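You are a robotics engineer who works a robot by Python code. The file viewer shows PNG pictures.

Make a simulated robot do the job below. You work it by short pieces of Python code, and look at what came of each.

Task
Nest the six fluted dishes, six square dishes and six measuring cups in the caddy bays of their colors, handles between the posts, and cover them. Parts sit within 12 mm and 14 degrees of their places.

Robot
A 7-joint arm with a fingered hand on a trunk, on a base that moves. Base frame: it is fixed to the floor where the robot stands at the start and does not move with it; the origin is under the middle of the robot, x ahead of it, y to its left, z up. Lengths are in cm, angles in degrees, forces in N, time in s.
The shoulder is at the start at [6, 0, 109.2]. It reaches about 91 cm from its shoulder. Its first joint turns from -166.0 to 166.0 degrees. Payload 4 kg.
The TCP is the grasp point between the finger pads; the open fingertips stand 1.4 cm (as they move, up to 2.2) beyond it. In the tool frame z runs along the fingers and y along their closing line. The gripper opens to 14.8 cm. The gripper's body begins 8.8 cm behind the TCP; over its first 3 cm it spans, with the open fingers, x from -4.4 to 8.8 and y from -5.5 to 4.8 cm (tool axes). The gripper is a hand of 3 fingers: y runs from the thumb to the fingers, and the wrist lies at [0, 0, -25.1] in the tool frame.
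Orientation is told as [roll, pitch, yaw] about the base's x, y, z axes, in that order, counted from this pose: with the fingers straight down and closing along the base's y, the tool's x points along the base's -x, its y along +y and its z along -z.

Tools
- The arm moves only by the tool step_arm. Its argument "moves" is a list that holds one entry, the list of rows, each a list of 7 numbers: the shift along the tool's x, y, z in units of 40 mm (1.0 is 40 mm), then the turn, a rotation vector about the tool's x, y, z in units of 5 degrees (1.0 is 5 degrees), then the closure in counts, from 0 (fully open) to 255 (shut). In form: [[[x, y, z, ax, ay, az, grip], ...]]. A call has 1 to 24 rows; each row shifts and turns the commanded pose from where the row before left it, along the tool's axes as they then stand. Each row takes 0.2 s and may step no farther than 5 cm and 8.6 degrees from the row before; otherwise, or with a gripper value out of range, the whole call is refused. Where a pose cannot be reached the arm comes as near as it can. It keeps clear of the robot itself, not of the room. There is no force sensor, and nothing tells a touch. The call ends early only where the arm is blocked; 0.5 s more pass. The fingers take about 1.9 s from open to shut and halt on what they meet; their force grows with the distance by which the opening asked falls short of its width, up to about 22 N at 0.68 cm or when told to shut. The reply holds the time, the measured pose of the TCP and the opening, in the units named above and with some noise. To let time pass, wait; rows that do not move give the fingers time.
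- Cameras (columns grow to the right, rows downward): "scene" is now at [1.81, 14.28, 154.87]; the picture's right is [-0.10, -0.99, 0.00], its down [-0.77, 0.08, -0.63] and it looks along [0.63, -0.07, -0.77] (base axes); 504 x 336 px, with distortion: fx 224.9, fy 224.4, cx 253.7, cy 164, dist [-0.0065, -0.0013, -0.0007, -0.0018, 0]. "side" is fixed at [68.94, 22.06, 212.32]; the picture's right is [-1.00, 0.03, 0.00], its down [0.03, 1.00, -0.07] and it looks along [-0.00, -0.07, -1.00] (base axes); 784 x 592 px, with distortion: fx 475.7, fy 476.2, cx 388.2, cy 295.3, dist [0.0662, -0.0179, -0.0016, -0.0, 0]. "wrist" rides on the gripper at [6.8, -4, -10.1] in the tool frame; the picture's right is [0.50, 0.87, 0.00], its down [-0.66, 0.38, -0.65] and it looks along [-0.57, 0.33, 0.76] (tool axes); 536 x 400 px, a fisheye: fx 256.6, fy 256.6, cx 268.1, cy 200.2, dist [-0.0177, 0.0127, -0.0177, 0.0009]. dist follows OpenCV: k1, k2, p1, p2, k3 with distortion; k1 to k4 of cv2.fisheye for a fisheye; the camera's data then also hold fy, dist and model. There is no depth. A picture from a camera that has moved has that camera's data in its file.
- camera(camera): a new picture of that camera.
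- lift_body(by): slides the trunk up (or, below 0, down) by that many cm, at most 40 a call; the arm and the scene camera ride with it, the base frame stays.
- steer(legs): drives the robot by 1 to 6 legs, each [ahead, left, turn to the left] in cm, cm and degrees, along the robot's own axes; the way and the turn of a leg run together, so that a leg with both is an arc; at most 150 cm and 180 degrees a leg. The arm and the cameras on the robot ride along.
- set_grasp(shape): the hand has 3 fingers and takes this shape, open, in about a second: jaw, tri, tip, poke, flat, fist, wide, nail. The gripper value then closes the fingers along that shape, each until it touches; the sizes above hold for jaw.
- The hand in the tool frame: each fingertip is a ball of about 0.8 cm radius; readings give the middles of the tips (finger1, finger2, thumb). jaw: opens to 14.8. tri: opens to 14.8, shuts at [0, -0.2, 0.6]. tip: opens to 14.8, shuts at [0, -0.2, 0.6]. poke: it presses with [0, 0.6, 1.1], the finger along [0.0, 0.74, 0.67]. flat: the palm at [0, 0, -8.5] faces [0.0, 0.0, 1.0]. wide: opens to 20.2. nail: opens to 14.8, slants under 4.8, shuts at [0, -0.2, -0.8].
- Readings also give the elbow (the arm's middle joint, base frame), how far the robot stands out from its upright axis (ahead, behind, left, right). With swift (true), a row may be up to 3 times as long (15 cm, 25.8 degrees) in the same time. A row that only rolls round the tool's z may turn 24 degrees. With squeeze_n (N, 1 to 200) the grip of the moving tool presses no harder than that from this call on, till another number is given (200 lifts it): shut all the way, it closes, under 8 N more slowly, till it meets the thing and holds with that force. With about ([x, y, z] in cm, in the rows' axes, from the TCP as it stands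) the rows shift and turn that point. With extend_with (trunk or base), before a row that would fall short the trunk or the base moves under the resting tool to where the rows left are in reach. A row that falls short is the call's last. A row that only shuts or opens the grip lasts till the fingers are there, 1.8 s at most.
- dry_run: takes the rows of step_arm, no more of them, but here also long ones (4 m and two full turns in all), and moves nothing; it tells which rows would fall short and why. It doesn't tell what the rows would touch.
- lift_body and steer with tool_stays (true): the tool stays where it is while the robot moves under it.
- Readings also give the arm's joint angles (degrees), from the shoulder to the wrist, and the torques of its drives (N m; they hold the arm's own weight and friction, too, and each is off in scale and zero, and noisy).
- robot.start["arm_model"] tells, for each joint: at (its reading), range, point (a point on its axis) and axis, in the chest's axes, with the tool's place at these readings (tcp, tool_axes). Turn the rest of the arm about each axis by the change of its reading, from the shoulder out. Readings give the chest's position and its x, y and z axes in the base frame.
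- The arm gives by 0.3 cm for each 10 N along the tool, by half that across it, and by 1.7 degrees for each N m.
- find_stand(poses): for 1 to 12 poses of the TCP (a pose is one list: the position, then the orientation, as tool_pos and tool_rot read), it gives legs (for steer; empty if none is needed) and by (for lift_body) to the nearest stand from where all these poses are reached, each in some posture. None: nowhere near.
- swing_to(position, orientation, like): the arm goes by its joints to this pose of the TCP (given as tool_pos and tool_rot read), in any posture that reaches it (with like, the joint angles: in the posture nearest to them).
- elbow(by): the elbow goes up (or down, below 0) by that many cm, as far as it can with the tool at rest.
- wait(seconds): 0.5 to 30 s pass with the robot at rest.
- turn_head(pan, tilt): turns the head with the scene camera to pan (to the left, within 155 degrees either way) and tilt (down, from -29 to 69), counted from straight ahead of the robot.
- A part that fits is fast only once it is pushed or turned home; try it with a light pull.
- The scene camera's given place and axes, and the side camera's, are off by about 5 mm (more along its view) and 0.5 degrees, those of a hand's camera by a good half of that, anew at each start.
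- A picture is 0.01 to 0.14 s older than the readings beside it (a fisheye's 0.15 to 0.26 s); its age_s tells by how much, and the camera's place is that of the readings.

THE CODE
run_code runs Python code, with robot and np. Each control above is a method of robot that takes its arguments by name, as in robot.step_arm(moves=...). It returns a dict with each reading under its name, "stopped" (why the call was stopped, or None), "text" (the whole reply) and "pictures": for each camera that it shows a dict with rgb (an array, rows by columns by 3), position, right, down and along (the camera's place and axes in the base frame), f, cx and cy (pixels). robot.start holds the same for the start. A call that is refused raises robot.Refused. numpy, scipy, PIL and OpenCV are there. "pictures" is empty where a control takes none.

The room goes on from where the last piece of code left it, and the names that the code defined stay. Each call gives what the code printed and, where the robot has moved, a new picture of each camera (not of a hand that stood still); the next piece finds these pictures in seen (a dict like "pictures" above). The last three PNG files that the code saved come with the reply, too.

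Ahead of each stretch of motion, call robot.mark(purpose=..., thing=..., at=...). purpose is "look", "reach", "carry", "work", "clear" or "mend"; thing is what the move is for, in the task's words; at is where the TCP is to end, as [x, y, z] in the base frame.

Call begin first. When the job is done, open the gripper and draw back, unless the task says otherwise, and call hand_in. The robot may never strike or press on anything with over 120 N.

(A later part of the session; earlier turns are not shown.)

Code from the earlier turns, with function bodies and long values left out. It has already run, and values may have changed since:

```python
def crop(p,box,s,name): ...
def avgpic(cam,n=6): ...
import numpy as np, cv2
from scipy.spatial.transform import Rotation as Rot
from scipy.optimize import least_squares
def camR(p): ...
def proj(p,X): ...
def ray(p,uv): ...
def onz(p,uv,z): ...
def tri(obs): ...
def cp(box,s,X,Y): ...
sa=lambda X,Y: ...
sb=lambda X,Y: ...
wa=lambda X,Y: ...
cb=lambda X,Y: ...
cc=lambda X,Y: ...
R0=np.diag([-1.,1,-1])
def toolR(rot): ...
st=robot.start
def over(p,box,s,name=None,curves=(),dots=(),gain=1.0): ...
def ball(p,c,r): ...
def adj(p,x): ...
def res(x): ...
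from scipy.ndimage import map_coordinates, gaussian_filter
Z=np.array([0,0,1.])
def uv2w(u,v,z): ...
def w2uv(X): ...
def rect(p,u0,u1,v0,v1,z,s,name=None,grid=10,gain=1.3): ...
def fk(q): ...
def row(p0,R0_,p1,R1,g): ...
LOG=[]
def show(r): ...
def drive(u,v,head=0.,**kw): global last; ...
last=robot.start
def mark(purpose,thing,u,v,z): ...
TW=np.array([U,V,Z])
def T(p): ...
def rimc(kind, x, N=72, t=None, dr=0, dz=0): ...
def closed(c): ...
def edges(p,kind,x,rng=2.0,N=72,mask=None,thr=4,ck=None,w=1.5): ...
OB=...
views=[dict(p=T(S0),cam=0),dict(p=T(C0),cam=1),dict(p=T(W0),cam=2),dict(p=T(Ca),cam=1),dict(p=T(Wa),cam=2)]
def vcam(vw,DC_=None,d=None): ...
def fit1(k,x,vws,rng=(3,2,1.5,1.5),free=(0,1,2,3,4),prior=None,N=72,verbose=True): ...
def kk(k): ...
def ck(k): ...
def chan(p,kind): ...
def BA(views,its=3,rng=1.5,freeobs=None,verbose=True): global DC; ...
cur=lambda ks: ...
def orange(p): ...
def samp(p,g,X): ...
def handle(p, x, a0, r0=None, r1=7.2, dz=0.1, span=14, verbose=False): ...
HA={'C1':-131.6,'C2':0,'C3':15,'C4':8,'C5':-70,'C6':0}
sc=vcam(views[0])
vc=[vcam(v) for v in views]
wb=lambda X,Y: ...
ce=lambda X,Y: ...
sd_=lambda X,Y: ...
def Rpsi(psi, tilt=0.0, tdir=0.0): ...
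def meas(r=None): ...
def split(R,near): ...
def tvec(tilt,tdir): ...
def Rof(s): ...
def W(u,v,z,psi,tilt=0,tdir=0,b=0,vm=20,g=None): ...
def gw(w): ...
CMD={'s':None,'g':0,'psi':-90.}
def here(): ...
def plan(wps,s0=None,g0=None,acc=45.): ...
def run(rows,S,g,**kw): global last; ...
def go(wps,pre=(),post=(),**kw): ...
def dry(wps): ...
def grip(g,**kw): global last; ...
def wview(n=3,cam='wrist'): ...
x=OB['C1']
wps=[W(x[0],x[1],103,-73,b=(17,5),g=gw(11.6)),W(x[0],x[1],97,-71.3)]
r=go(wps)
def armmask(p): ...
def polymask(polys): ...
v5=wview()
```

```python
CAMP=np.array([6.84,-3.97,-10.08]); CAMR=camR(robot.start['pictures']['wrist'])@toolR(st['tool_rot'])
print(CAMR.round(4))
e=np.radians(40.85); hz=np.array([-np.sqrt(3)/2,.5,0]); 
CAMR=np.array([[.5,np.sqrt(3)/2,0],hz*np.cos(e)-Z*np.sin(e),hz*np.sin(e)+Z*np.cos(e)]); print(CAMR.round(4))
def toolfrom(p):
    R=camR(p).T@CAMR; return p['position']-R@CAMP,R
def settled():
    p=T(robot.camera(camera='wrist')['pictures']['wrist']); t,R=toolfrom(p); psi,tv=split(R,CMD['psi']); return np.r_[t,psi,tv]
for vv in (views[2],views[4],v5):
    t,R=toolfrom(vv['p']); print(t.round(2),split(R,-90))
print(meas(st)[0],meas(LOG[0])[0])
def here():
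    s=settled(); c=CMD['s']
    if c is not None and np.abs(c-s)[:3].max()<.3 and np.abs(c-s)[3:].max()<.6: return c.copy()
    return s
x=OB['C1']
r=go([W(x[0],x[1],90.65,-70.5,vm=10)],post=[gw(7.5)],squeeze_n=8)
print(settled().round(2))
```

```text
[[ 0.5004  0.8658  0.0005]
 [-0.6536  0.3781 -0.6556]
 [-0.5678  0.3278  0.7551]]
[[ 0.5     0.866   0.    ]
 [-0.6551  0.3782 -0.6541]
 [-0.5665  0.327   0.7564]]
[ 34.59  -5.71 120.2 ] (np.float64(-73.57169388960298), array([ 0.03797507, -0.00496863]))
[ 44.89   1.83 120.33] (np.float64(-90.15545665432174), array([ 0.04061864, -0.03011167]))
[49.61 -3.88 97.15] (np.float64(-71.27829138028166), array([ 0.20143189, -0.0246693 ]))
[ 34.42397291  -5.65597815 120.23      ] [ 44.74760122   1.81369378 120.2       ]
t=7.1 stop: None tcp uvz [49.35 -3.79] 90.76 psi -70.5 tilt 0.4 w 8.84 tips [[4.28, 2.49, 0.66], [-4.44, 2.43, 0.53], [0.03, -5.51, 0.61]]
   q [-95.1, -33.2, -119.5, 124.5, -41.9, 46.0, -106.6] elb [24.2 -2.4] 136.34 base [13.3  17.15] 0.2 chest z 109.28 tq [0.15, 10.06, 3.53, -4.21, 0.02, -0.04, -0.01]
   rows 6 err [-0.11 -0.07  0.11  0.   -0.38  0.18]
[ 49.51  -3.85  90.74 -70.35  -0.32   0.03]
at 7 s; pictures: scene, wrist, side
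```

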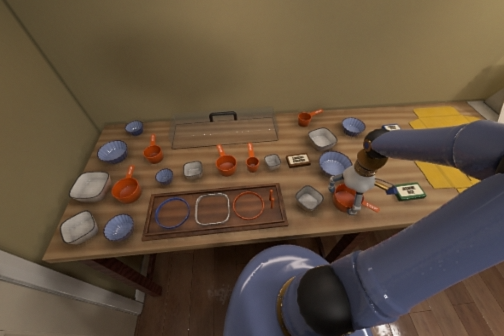

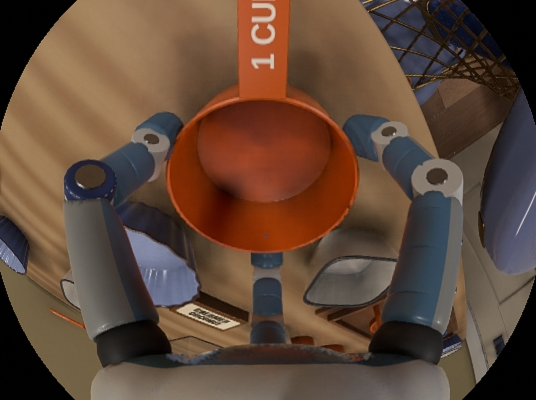

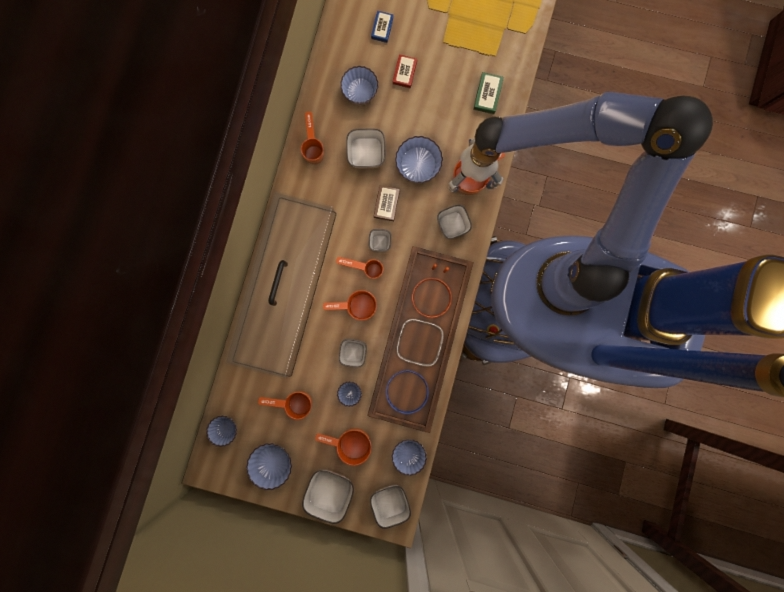

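```python
CAMP=np.array([6.77,-3.97,-10.08])
def fithand(k,x0,vw,rng=(8,5,3,2,2),tilt=True,N=96,w=2.5,draw=None,pri=(.5,.5,.5,9,8,.08,.08)):
    kind=k[0]; x=np.r_[x0[:5],(x0[5:7] if len(x0)>5 else (0,0))].astype(float); xi=x.copy(); c=vcam(vw)
    free=[0,1,2]+([4] if kind=='S' else [])+([5,6] if tilt else [])
    for rg in rng:
        t,e,n=edges(c,kind,x,rg,N,mask=vw.get('mask'),w=w,thr=3)
        def f(y):
            xx=x.copy(); xx[free]=y
            return np.r_[np.sum((proj(c,rimc(kind,xx,t=t))-e)*n,1),(xx-xi)[free]/np.array(pri)[free]]
        s=least_squares(f,x[free],loss='cauchy',f_scale=max(.7,rg/4)); x[free]=s.x
    print(k,'fit',x.round(2),'n',len(t),'med',np.median(np.abs(s.fun)).round(2))
    return x
vg=wview(); xg=fithand('C1',OB['C1'],vg); print(handle(vcam(vg),xg,-130.5,r1=7.5))
mark('carry','largest measuring cup',51.2,29.4,91.2)
s=here()
wps=[W(s[0],s[1],99.5,s[3],b=(5,7)),W(51.0,29.4,99.5,-30,b=(3,2.5)),W(51.0,29.45,96,-30,vm=12)]
dry(wps); r=go(wps)
vh=wview(); sh=settled(); print(sh.round(2))
xh=fithand('C1',np.r_[sh[:2]+[.2,-.1],sh[2]+.3,4.62,0],vh); print(handle(vcam(vh),xh,-90,r1=7.5))
over(vcam(vh),(0,0,536,400),2.7,'a.png',cur(['RC','RS','RF','C6','C3','S6','S4'])+[(closed(rimc('C',xh)),(255,255,0))],gain=1.3)
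```

```text
C1 fit [49.57 -4.1  91.12  4.62 -1.58  0.    0.02] n 85 med 0.2
(np.float64(-131.53589761160313), np.float64(1.8))
13 every row is in reach
t=10.2 stop: None tcp uvz [51.07 29.37] 96.08 psi -30.0 tilt 0.1 w 8.83 tips [[4.28, 2.36, 0.62], [-4.44, 2.43, 0.53], [0.04, -5.61, 0.59]]
   q [-138.8, -23.6, -107.8, 126.7, -29.9, 49.8, -100.3] elb [32.4 10.3] 139.63 base [13.3  17.15] 0.2 chest z 109.25 tq [-0.32, 6.66, 2.58, -4.78, -0.06, -0.1, 0.02]
   rows 13 err [ 0.07 -0.08  0.08  0.   -0.09  0.05]
[ 51.17  29.28  96.07 -29.91   0.07   0.02]
C1 fit [51.42 29.14 96.53  4.62  0.   -0.    0.01] n 81 med 0.14
(np.float64(-91.36443920658931), np.float64(2.55))
at 10 s; pictures: scene, wrist, side, a.png
```

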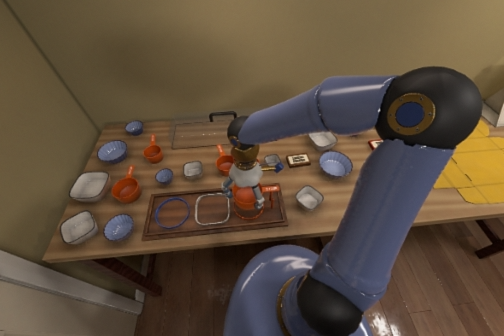

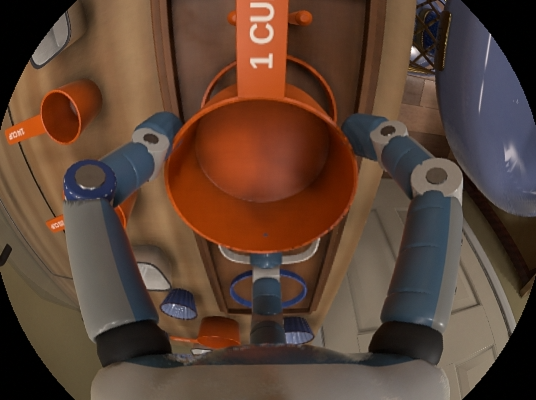

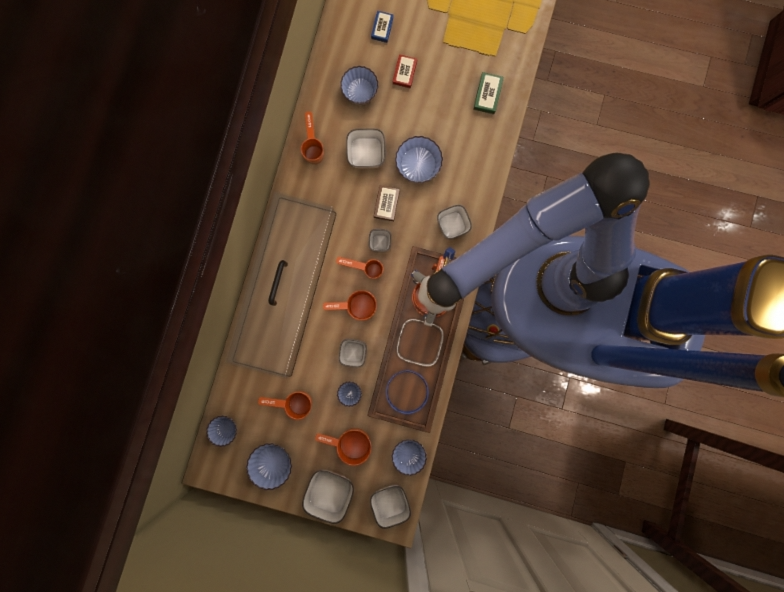

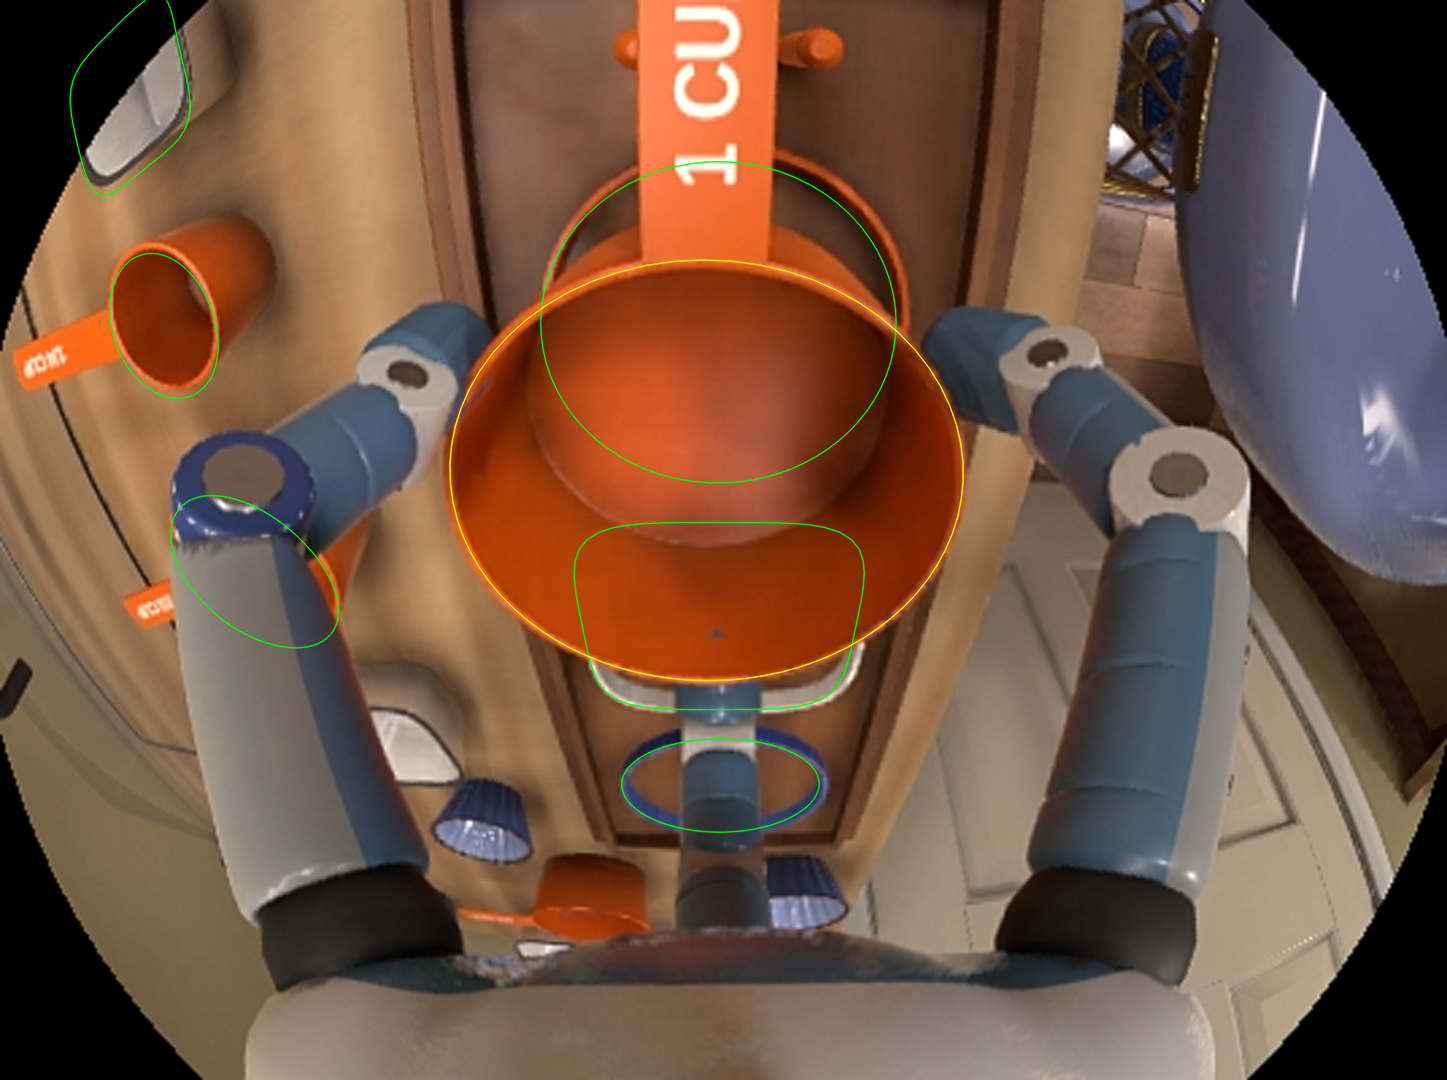

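```python
import inspect
_edges=edges
def edges(p,kind,x,rng=2.0,N=72,mask=None,thr=4,ck=None,w=None):
    if w is None:
        d=np.linalg.norm(np.array(x[:3])-p['position']); w=1.5 if d>30 else 2.5
    return _edges(p,kind,x,rng,N,mask,thr,ck,w)
HANDP=[[(50,400),(55,165),(130,130),(165,108),(186,120),(160,185),(116,205),(175,345),(175,400)],[(490,400),(470,165),(400,115),(350,110),(340,130),(375,170),(410,200),(368,345),(368,400)],[(248,240),(286,240),(286,400),(248,400)],[(0,340),(536,340),(536,400),(0,400)]]
cupP=[proj(vcam(vh),rimc('C',xh,dr=.2)),proj(vcam(vh),rimc('C',xh,dr=-.2,dz=-4.2)),[(232,0),(292,0),(292,110),(232,110)]]
vh['mask']=polymask(HANDP+cupP+[[(0,0),(80,0),(20,70),(0,110)]]); vh['see']=['RC','C6','S6','RS','RF','F6']
OB0={k:v.copy() for k,v in OB.items()}
views.append(vh); BA(views,its=2,rng=5,verbose=False); BA(views,its=2,rng=2)
c=vcam(vh)
print('posts',onz(c,cp((0,0),2.7,820,47),93.1).round(2),onz(c,cp((0,0),2.7,633,49),93.1).round(2))
xh=fithand('C1',xh,vh); print(handle(vcam(vh),xh,-90,r1=6.5,verbose=True))
over(c,(0,0,536,400),2.7,'a.png',cur(['RC','RS','RF','C6','C3','S6','S4','F6','S5'])+[(closed(rimc('C',xh)),(255,255,0))],gain=1.3)
```

```text
rms 0.552
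rms 0.548
rms 0.46
rms 0.461
[[ 0.54 -0.34  0.72 -0.    0.17  0.09]
 [ 0.64  0.11 -0.61  0.54  0.25 -0.25]
 [-0.01  0.03  0.18 -0.21 -0.35 -0.19]]
[[0.24 0.2  0.19 0.1  0.11 0.1 ]
 [0.11 0.12 0.12 0.09 0.1  0.1 ]
 [0.07 0.08 0.09 0.07 0.08 0.09]]
0 [ 0. -0.  0. -0.  0.  0.]
1 [ 0.01  0.   -0.02  0.    0.01 -0.02]
2 [ 0.03  0.07  0.    0.02 -0.04  0.01]
1 [ 0.01 -0.    0.02  0.01  0.    0.01]
2 [ 0.01 -0.04  0.07 -0.03 -0.01 -0.  ]
2 [-0.01 -0.04 -0.16 -0.02 -0.02 -0.03]
2 [-0.03  0.01  0.1  -0.    0.04  0.01]
F1 [63.71 -4.44 90.46  6.01  0.01] [0.09 0.08 0.12]
F2 [79.57 80.06 90.58  5.42 -1.16] [0.18 0.19 0.16]
F3 [ 83.75 -19.41  90.35   4.8   -0.03] [0.12 0.14 0.05]
F4 [46.77 69.09 90.5   4.2  -0.03] [0.13 0.14 0.15]
F5 [93.39 74.97 90.27  3.63 -0.93] [0.19 0.2  0.16]
F6 [65.19 58.19 90.13  2.98 -0.33] [0.13 0.14 0.13]
S1 [63.62 83.14 90.82  5.5  -5.63] [0.16 0.18 0.15]
S2 [77.79 -3.8  90.41  4.96 16.75] [0.11 0.1  0.13]
S3 [ 48.2   81.57  90.63   4.37 -56.7 ] [0.15 0.17 0.15]
S4 [50.71  8.88 90.23  3.81 36.89] [0.08 0.07 0.11]
S5 [67.07 48.18 90.26  3.31  6.7 ] [0.12 0.12 0.13]
S6 [67.99 18.43 90.12  2.7  10.72] [0.1  0.09 0.12]
C1 [49.44 -3.83 91.18  4.59 -6.11] [0.08 0.07 0.11]
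C2 [60.53 70.03 91.38  4.14 -0.12] [0.14 0.15 0.14]
C3 [68.01 35.76 91.21  3.74  0.55] [0.11 0.11 0.12]
C4 [76.7  63.9  91.23  3.29 -0.22] [0.15 0.16 0.14]
C5 [90.94  0.19 90.88  2.88 -0.21] [0.14 0.12 0.13]
C6 [67.56 26.07 90.85  2.37 -1.53] [0.1  0.1  0.12]
RC [51.13 29.05 88.47  4.97  2.97] [0.09 0.08 0.12]
RS [51.13 41.06 88.34  5.31 -0.08] [0.1  0.1  0.12]
RF [51.11 54.04 88.24  5.21  2.71] [0.11 0.12 0.13]
posts [49.56 21.46 93.1 ] [52.78 21.51 93.1 ]
C1 fit [51.42 29.14 96.53  4.62  0.   -0.    0.01] n 0 med 0.0
[[ 5.32  5.49  5.66  5.83  5.99  6.16  6.33  6.5 ]
 [ 0.42  0.41 -0.1  -0.21 -0.25 -0.09  0.04  0.02]
 [ 2.55  2.52  3.2   2.97  2.7   2.08  1.82  1.85]]
(np.float64(-90.29655740519524), np.float64(2.5374999999999996))
at 10 s; pictures: a.png
```

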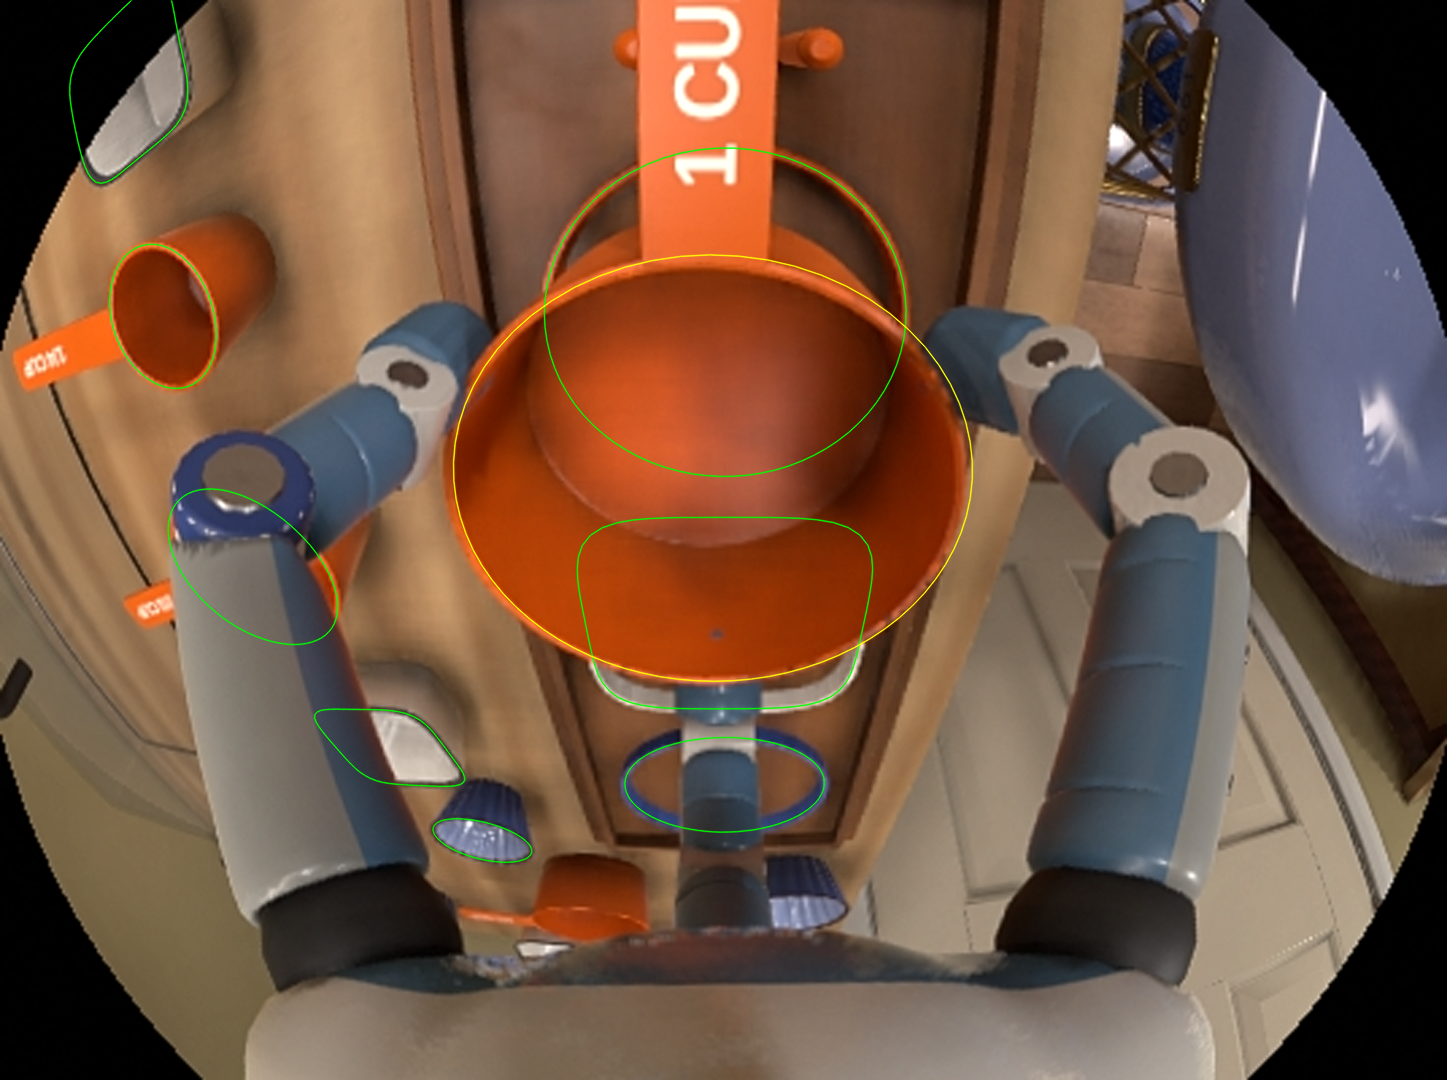

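```python
def nomask(vw): return dict(p=vw['p'],cam=vw['cam'],d=vw['d'])
xh=fithand('C1',np.r_[xh[:3],4.59,0],nomask(vh)); print(handle(vcam(vh),xh,-90,r0=6.3,r1=6.7,verbose=True))
vc=[vcam(v) for v in views]
w5=lambda X,Y:cp((0,0),2.7,X,Y)
for nm,o in {'postn':[(0,sd_(522,202)),(1,cc(160,703)),(2,wa(819,650)),(4,wb(998,657)),(6,w5(820,47))],'postf':[(0,sd_(451,184)),(1,cc(171,648)),(2,wa(774,683)),(4,wb(952,716)),(5,w5(1020,806)),(6,w5(633,49))],
 'postn_b':[(2,wa(808,575)),(4,wb(963,585)),(1,cc(156,778)),(3,ce(927,452)),(5,w5(1047,688))],
 'postf_b':[(2,wa(765,603)),(4,wb(921,640)),(5,w5(995,713))],
 'cad_nr':[(0,sb(853,930)),(1,cc(225,912)),(2,wa(856,459)),(4,wb(977,408))],
 'cad_fr':[(0,sb(612,866)),(1,cc(272,648)),(2,wa(632,620)),(4,wb(755,701)),(5,w5(848,727))],
 'cov_nr':[(0,sb(304,731)),(1,cc(381,386)),(2,wa(372,750)),(4,wb(477,971)),(3,ce(952,182)),(5,w5(542,820))],
 'cov_nl':[(0,sa(443,465)),(1,cb(932,303)),(2,wa(778,966)),(4,wb(1048,1176)),(3,ce(529,216))],
 'cov_fr':[(0,sb(79,671)),(1,cc(399,222)),(2,wa(270,828)),(4,wb(378,1112)),(3,ce(933,86)),(5,w5(438,861))],
 }.items():
    X,e=tri([(vc[i],uv) for i,uv in o]); print(nm,X.round(2),np.abs(e).max())
crop(np.clip(v5['p']['rgbf']*1.6,0,255).astype(np.uint8),(290,190,430,320),9,'a.png')
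```

```text
C1 fit [51.54 29.2  96.49  4.59  0.    0.    0.01] n 81 med 0.15
[[ 6.3   6.36  6.41  6.47  6.53  6.59  6.64  6.7 ]
 [-0.1  -0.09 -0.09 -0.09 -0.1  -0.1  -0.1  -0.11]
 [ 1.85  1.82  1.82  1.82  1.85  1.85  1.85  1.88]]
(np.float64(-90.86625905069344), np.float64(1.8499999999999999))
postn [49.64 21.47 93.28] 1.2
postf [52.76 21.52 93.4 ] 1.3
postn_b [49.54 21.48 87.62] 0.7
postf_b [52.61 21.4  87.59] 0.4
cad_nr [42.92 17.19 87.17] 0.5
cad_fr [59.3  17.19 87.19] 0.6
cov_nr [81.31 13.78 86.95] 0.6
cov_nl [81.2  58.12 87.08] 0.5
cov_fr [96.68 13.79 87.09] 1.1
at 10 s; pictures: a.png
```

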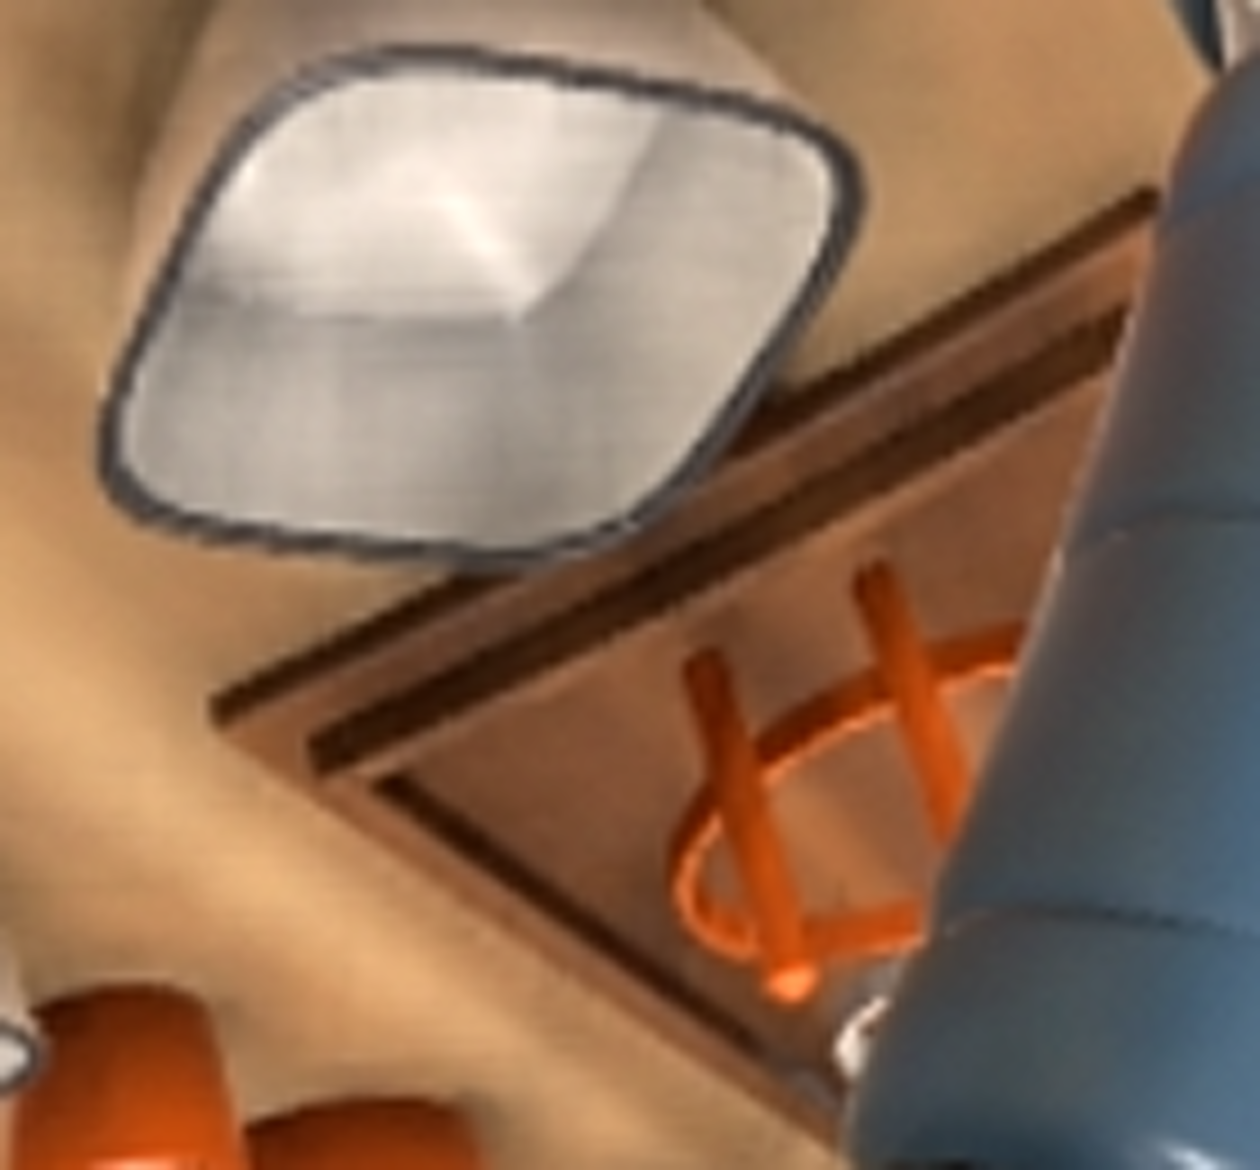

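```python
NAME={'C':'measuring cup','F':'fluted dish','S':'square dish'}; ORD=['largest','second largest','third largest','fourth largest','fifth largest','smallest']
nm=lambda k:ORD[int(k[1])-1]+' '+NAME[k[0]]
def place_target(s,xh,tu,tv,dpsi,z):
    off=Rot.from_euler('z',dpsi,degrees=True).apply([xh[0]-s[0],xh[1]-s[1],0])
    return np.array([tu-off[0],tv-off[1],z,s[3]+dpsi])
s=settled(); c=here(); print(s.round(2),c.round(2))
t=place_target(s,xh,51.15,29.05,.87,91.3); t[:2]+=(c-s)[:2]; t[3]+=(c-s)[3]; print(t)
r=go([W(t[0],t[1],94.3,t[3],b=(1,.8),vm=7),W(t[0],t[1],t[2],t[3],vm=6)])
vh2=wview(); xh2=fithand('C1',np.r_[51.15,29.05,91.75,4.59,0],vh2); print(settled().round(2))
```

```text
[ 51.17  29.28  96.07 -29.91   0.07   0.02] [ 51.    29.45  96.   -30.     0.    -0.  ]
[ 50.60631995  29.29920966  91.3        -29.13      ]
t=11.6 stop: None tcp uvz [50.53 29.31] 91.5 psi -29.0 tilt 0.1 w 8.83 tips [[4.28, 2.36, 0.62], [-4.37, 2.26, 0.59], [0.04, -5.61, 0.59]]
   q [-146.4, -27.9, -116.5, 130.2, -37.8, 43.1, -94.5] elb [35.4 10.3] 137.98 base [13.3  17.15] 0.2 chest z 109.27 tq [-0.15, 8.48, 2.2, -3.37, -0.07, -0.12, 0.06]
   rows 5 err [-0.08  0.01  0.2   0.13 -0.05 -0.09]
C1 fit [51.08 29.07 91.95  4.59  0.    0.    0.01] n 85 med 0.15
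[ 50.71  29.22  91.46 -29.09   0.1    0.  ]
at 12 s; pictures: scene, wrist, side
```

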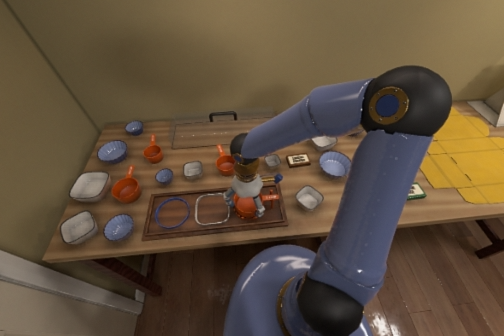

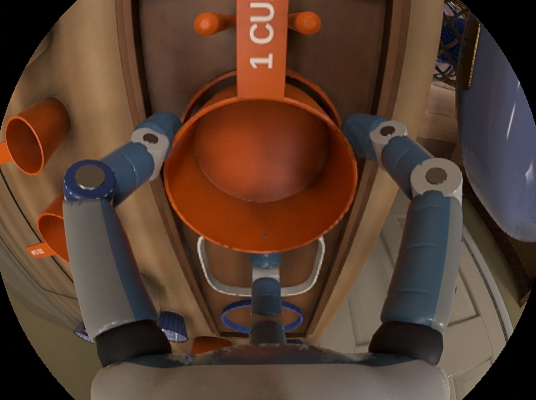

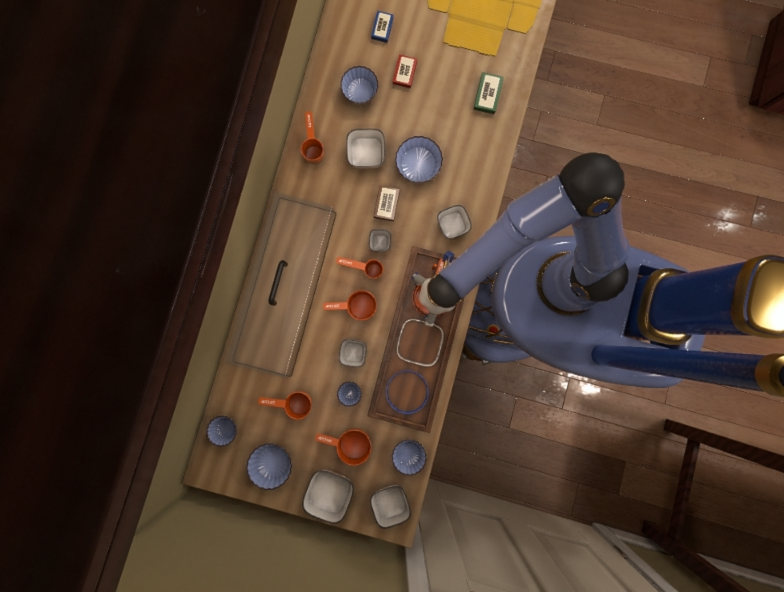

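```python
mark('clear','largest measuring cup',50.6,29.3,91.4)
r=grip(gw(11.4))
vh3=wview(); xh3=fithand('C1',np.r_[51.15,29.05,91.75,4.59,0],vh3); print(settled().round(2))
def dryl(S):
    S=[here()]+[np.r_[s,np.zeros(6-len(s))] for s in S]
    rows=[row(S[i][:3],Rof(S[i]),S[i+1][:3],Rof(S[i+1]),CMD['g']) for i in range(len(S)-1)]
    print(robot.dry_run(moves=[rows])['text'].split('\nfingertips')[0])
dryl([(50.6,29.3,98,-29),(63.7,-4.4,98,-60),(63.7,-4.4,90.3,-60),(63.7,-4.4,98,-60),(51.1,54,98,-60),(51.1,54,91,-60)])
dryl([(50.6,29.3,98,-29),(63.7,-4.4,98,-60),(51.1,54,98,-60),(63.6,42,98,-90),(63.6,42,90.5,-90)])
dryl([(50.6,29.3,98,-29),(63.7,-4.4,98,-60),(51.1,54,98,-60),(79,39,98,-90),(79,39,90.5,-90)])
dryl([(50.6,29.3,98,-29),(63.7,-4.4,98,-60),(51.1,54,98,-60),(82,20,98,-90),(82,20,90.5,-90)])
```

```text
t=13.1 stop: None tcp uvz [50.66 29.29] 91.4 psi -29.0 tilt 0.1 w 11.4 tips [[5.6, 3.21, 0.54], [-5.57, 3.18, 0.67], [-0.01, -6.52, 0.59]]
   q [-146.6, -28.0, -116.7, 130.3, -37.9, 42.9, -94.2] elb [35.4 10.3] 137.98 base [13.3  17.15] 0.2 chest z 109.25 tq [-0.03, 8.68, 3.0, -4.17, 0.0, -0.02, 0.0]
C1 fit [51.11 28.96 92.12  4.59  0.    0.01 -0.  ] n 90 med 0.17
[ 50.73  29.11  91.41 -29.12   0.03  -0.04]
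would fall short: row 5, 6 (row 5: joint 1 at its end (1 is at the shoulder); short by 9.7 cm and 0.0 degrees; another posture of the arm reaches the last pose; with extend_with the robot looks for a place from which the rows are in reach)
would fall short: row 3, 4 (row 3: joint 1 at its end (1 is at the shoulder); short by 9.8 cm and 0.0 degrees; another posture of the arm reaches the last pose; with extend_with the robot looks for a place from which the rows are in reach)
would fall short: row 3, 4, 5 (row 3: joint 1 at its end (1 is at the shoulder); short by 9.8 cm and 0.0 degrees; another posture of the arm reaches the last pose; with extend_with the robot looks for a place from which the rows are in reach)
would fall short: row 3, 4 (row 3: joint 1 at its end (1 is at the shoulder); short by 9.8 cm and 0.0 degrees; another posture of the arm reaches the last pose; with extend_with the robot looks for a place from which the rows are in reach)
at 13 s; pictures: scene, wrist, side
```

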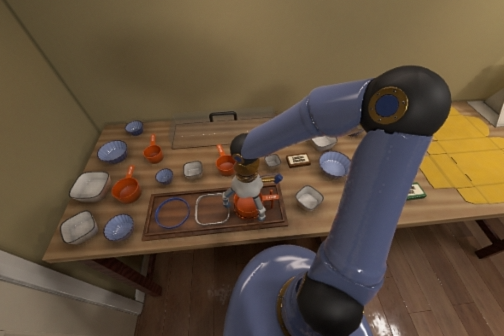

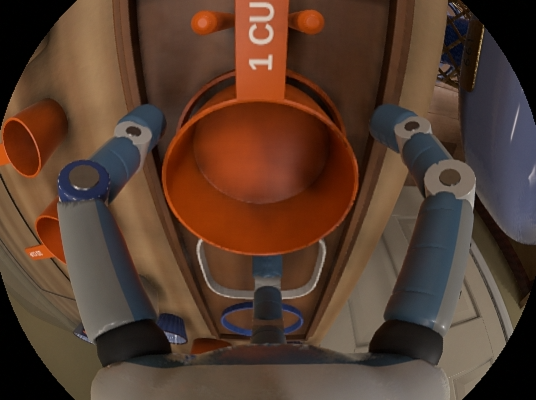

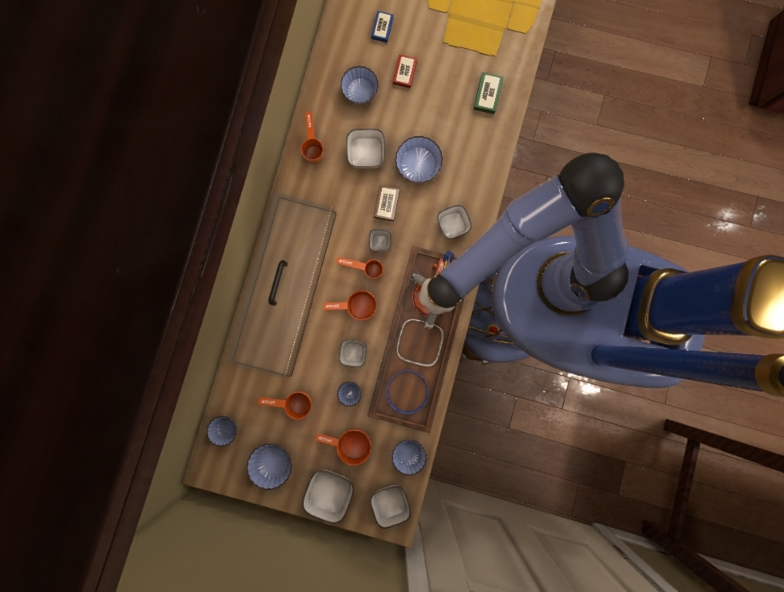

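```python
def chest(r=None):
    r=r or last; return TW@np.array(r['chest position']),TW@np.array(r['chest axes']).T
def fkw(q,ch=None):
    c,Rc=ch or chest(); p,R,P=fk(q); return c+Rc@p,Rc@R,c+P@Rc.T
def ik(s,q0,ch=None,w3=0.0):
    s=np.r_[s,np.zeros(6-len(s))]; Rt=Rof(s)
    def f(q):
        p,R,_=fkw(q,ch); return np.r_[p-s[:3],np.degrees(Rot.from_matrix(R@Rt.T).as_rotvec())*.5,(q-q0)*.002,q[2]*w3]
    o=least_squares(f,np.array(q0,float)); return o.x,np.abs(o.fun[:6]).max()
qa,e=ik((50.7,29.2,104,-29),np.array(last['joint angles'])); print(qa.round(1),e)
qb,e=ik((63.7,-4.4,104,-60),np.array([26,25,0,80,0,70,-140.]),w3=.05); print(qb.round(1),e)
for t in np.linspace(0,1,11):
    p,R,P=fkw(qa+(qb-qa)*t); print(p.round(1),np.degrees(np.arccos(-R[2,2])).round(1),P[3].round(1))
```

```text
[-121.2  -25.6  -84.4  120.5  -28.3   65.1 -100.9] 0.0006129653471873553
[  25.7   26.1    0.    86.1    0.    67.8 -145.8] 8.655542247588491e-05
code22:14: RuntimeWarning: invalid value encountered in arccos
  p,R,P=fkw(qa+(qb-qa)*t); print(p.round(1),np.degrees(np.arccos(-R[2,2])).round(1),P[3].round(1))
[ 50.7  29.2 104. ] nan [ 29.7   6.8 139.8]
[ 53.5  26.3 108. ] 5.7 [ 25.7   7.6 141.1]
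[ 55.5  23.4 111.3] 10.4 [ 22.8   9.6 142.1]
[ 57.1  20.7 113.6] 13.8 [ 21.4  12.4 142.7]
[ 58.6  18.1 114.9] 16.1 [ 21.4  15.2 143. ]
[ 60.2  15.4 114.9] 16.9 [ 22.9  17.5 142.9]
[ 61.7  12.3 114. ] 16.3 [ 25.5  18.7 142.5]
[ 63.    8.8 112.1] 14.3 [ 28.6  18.5 141.8]
[ 63.8   4.7 109.6] 10.8 [ 31.7  16.8 140.7]
[ 64.1   0.3 106.7] 6.0 [ 34.2  13.6 139.4]
[ 63.7  -4.4 104. ] nan [ 35.5   9.2 137.9]
at 13 s; pictures: none, as the robot has not moved
```

```python
def rotof(R): return [float(a) for a in Rot.from_matrix(TW.T@R@R0.T).as_euler('xyz',degrees=True)]
s=here()
mark('clear','largest measuring cup',s[0],s[1],99)
r=go([W(s[0],s[1],99.5,s[3],g=gw(14.3))])
x=OB['F1']; mark('reach',nm('F1'),x[0],x[1],90.3)
qb,e=ik((x[0],x[1],99.5,-60),qb,w3=.05)
last=robot.swing_to(position=[float(a) for a in uv2w(x[0],x[1],99.5)],orientation=rotof(Rpsi(-60)),like=[float(a) for a in qb]); LOG.append(last)
CMD.update(s=np.r_[x[0],x[1],99.5,-60,0,0],psi=-60); show(last); print(last['text'].split('\n')[0:3]); print(settled().round(2))
vf=wview(); vf['mask']=polymask(HANDP[3:])
xf=fithand('F1',OB['F1'],vf,tilt=False)
over(vcam(vf),(0,0,536,400),2.7,'a.png',cur(['F1','S2','S4','S6','F3','C6']),gain=1.3)
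```

```text
t=14.5 stop: None tcp uvz [50.54 29.03] 99.57 psi -29.0 tilt 0.1 w 14.25 tips [[6.86, 4.01, 0.63], [-6.96, 4.0, 0.57], [0.0, -7.88, 0.57]]
   q [-129.2, -18.9, -98.7, 125.2, -23.2, 54.1, -106.8] elb [29.4 10.6] 141.24 base [13.3  17.15] 0.2 chest z 109.29 tq [-0.34, 4.99, 2.14, -5.71, -0.08, 0.01, 0.07]
   rows 5 err [-0.07 -0.27  0.07  0.13 -0.05 -0.09]
t=18.9 stop: None tcp uvz [63.74 -4.32] 99.39 psi -59.8 tilt 0.4 w 14.25 tips [[6.86, 4.01, 0.63], [-6.96, 4.0, 0.57], [0.0, -7.88, 0.57]]
   q [26.1, 28.4, 0.6, 90.7, -0.5, 60.7, -145.4] elb [36.8  8.7] 137.4 base [13.3  17.15] 0.2 chest z 109.15 tq [-0.41, -14.62, -0.07, -5.96, -0.09, -0.17, 0.04]
['time_s: 18.9', 'tool_pos: [59.89, -22.25, 99.39]', 'tool_rot: [-0.4, 0.1, 13.7]']
[ 63.78  -4.42  99.46 -59.92  -0.25  -0.07]
F1 fit [63.77 -4.39 90.43  6.01  0.01  0.    0.  ] n 91 med 0.53
at 19 s; pictures: scene, wrist, side, a.png
```

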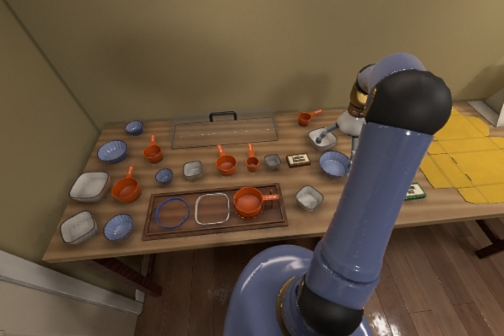

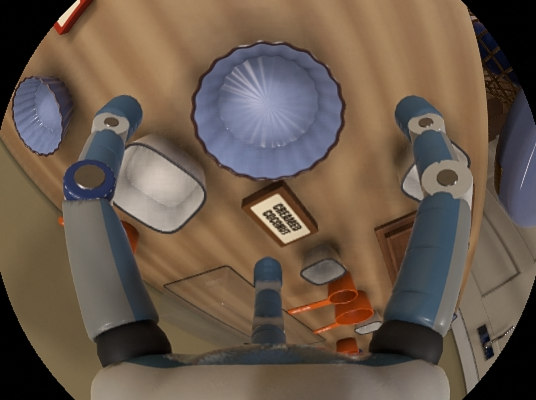

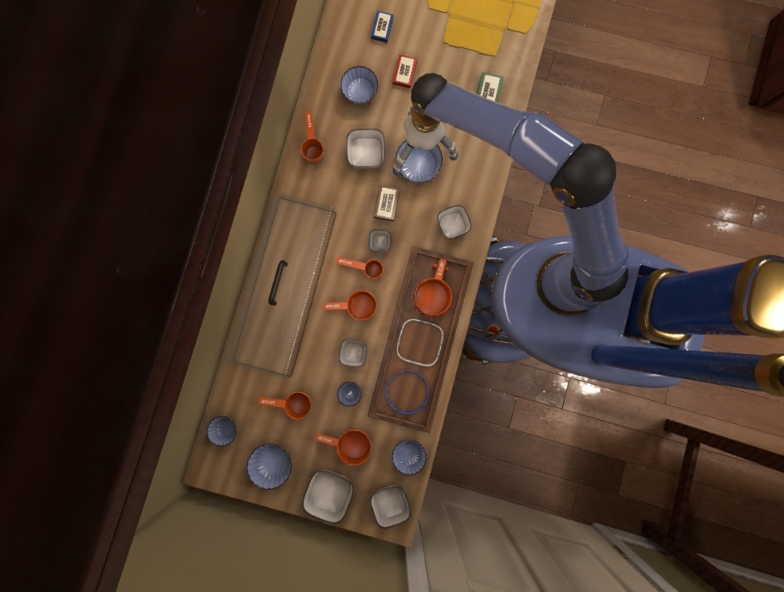

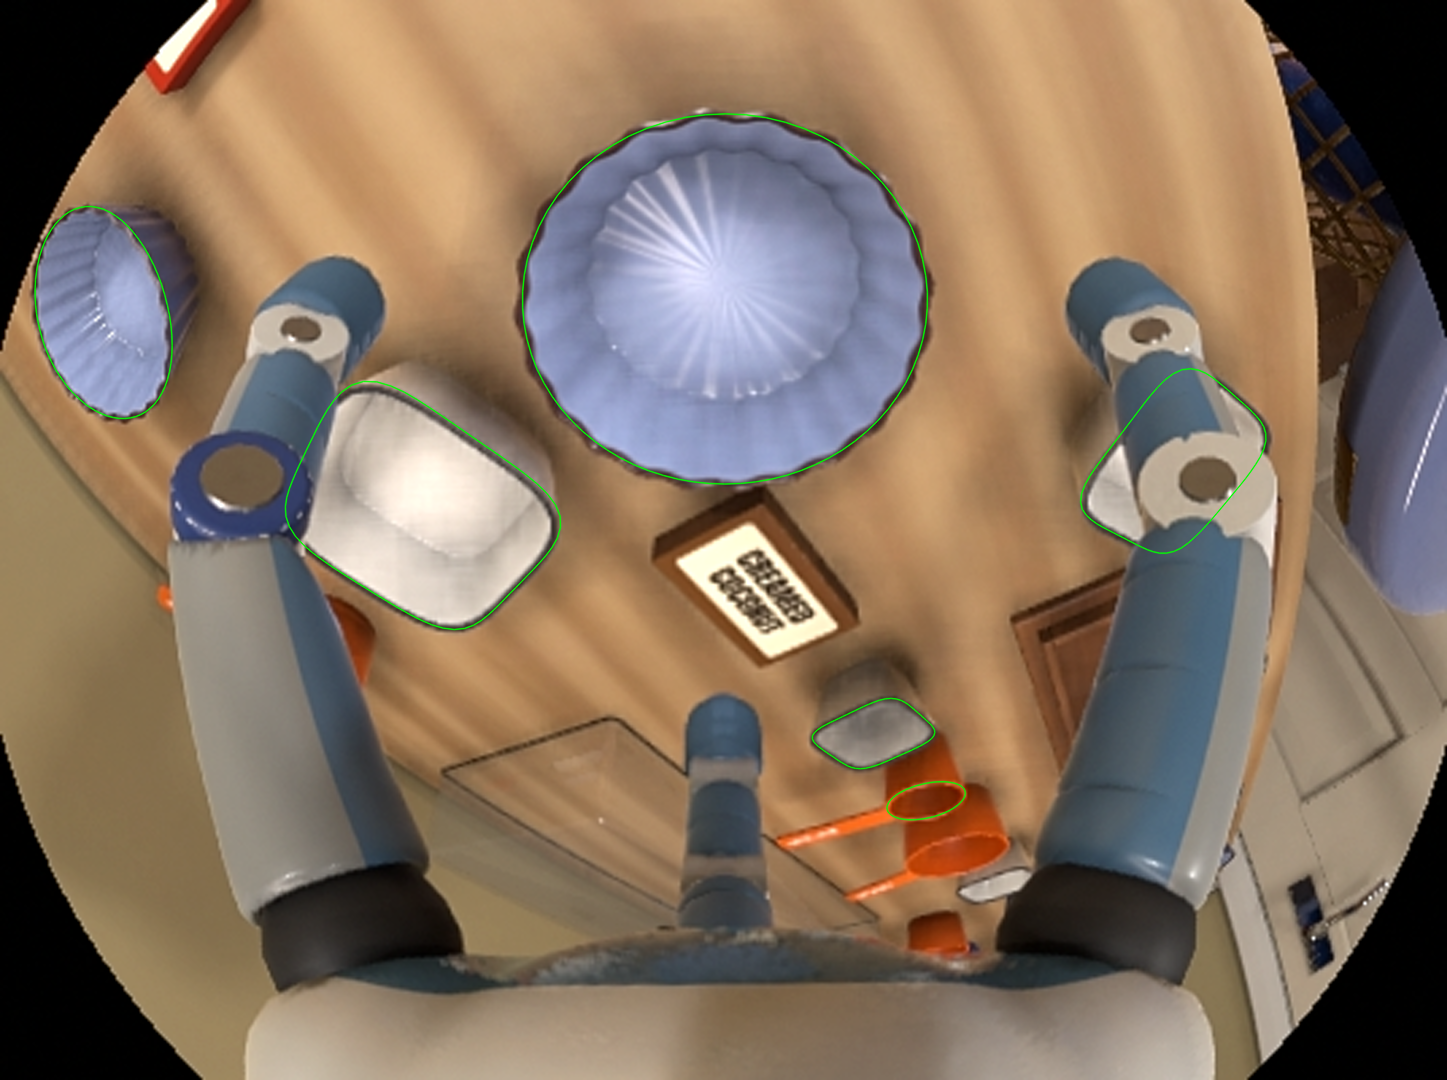

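```python
def thumbv(psi): return np.array([np.cos(np.radians(psi)),np.sin(np.radians(psi))])
def inhand(k,guess=None,save='a.png',extra=(),**kw):
    vw=wview(); s=settled()
    g=np.r_[s[:2]+.25*thumbv(s[3]),s[2]+.15,OB[k][3],OB[k][4]] if guess is None else guess
    x=fithand(k,g,vw,**kw)
    print('   tcp',s.round(2),'rel',np.r_[Rot.from_euler('z',-s[3],degrees=True).apply(x[:3]-s[:3])].round(2))
    if save: over(vcam(vw),(68,0,468,330),2.5,save,cur(extra)+[(closed(rimc(k[0],x)),(255,255,0))],gain=1.3)
    return vw,s,x
p=xf[:2]-.2*thumbv(-60)
r=go([W(p[0],p[1],93,-60,b=(3,1.5),vm=15),W(p[0],p[1],90.3,-60,vm=9)],post=[gw(10.3)],squeeze_n=8)
vw,s,xh=inhand('F1')
```

```text
t=21.6 stop: None tcp uvz [63.52 -4.34] 90.29 psi -59.8 tilt 0.4 w 11.29 tips [[5.37, 2.95, 0.55], [-5.42, 3.0, 0.57], [-0.05, -6.63, 0.74]]
   q [26.4, 35.7, 1.1, 96.5, -1.2, 47.6, -144.9] elb [39.4  7. ] 134.22 base [13.3  17.15] 0.2 chest z 109.16 tq [-0.27, -15.12, 0.04, -5.12, -0.03, -0.1, 0.04]
   rows 6 err [-0.16 -0.12 -0.01  0.2  -0.45 -0.03]
F1 fit [63.71 -4.12 90.56  6.01  0.01 -0.01 -0.01] n 78 med 0.65
   tcp [ 63.58  -4.3   90.23 -59.95  -0.38  -0.07] rel [-0.1   0.2   0.33]
at 22 s; pictures: scene, wrist, side, a.png
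```

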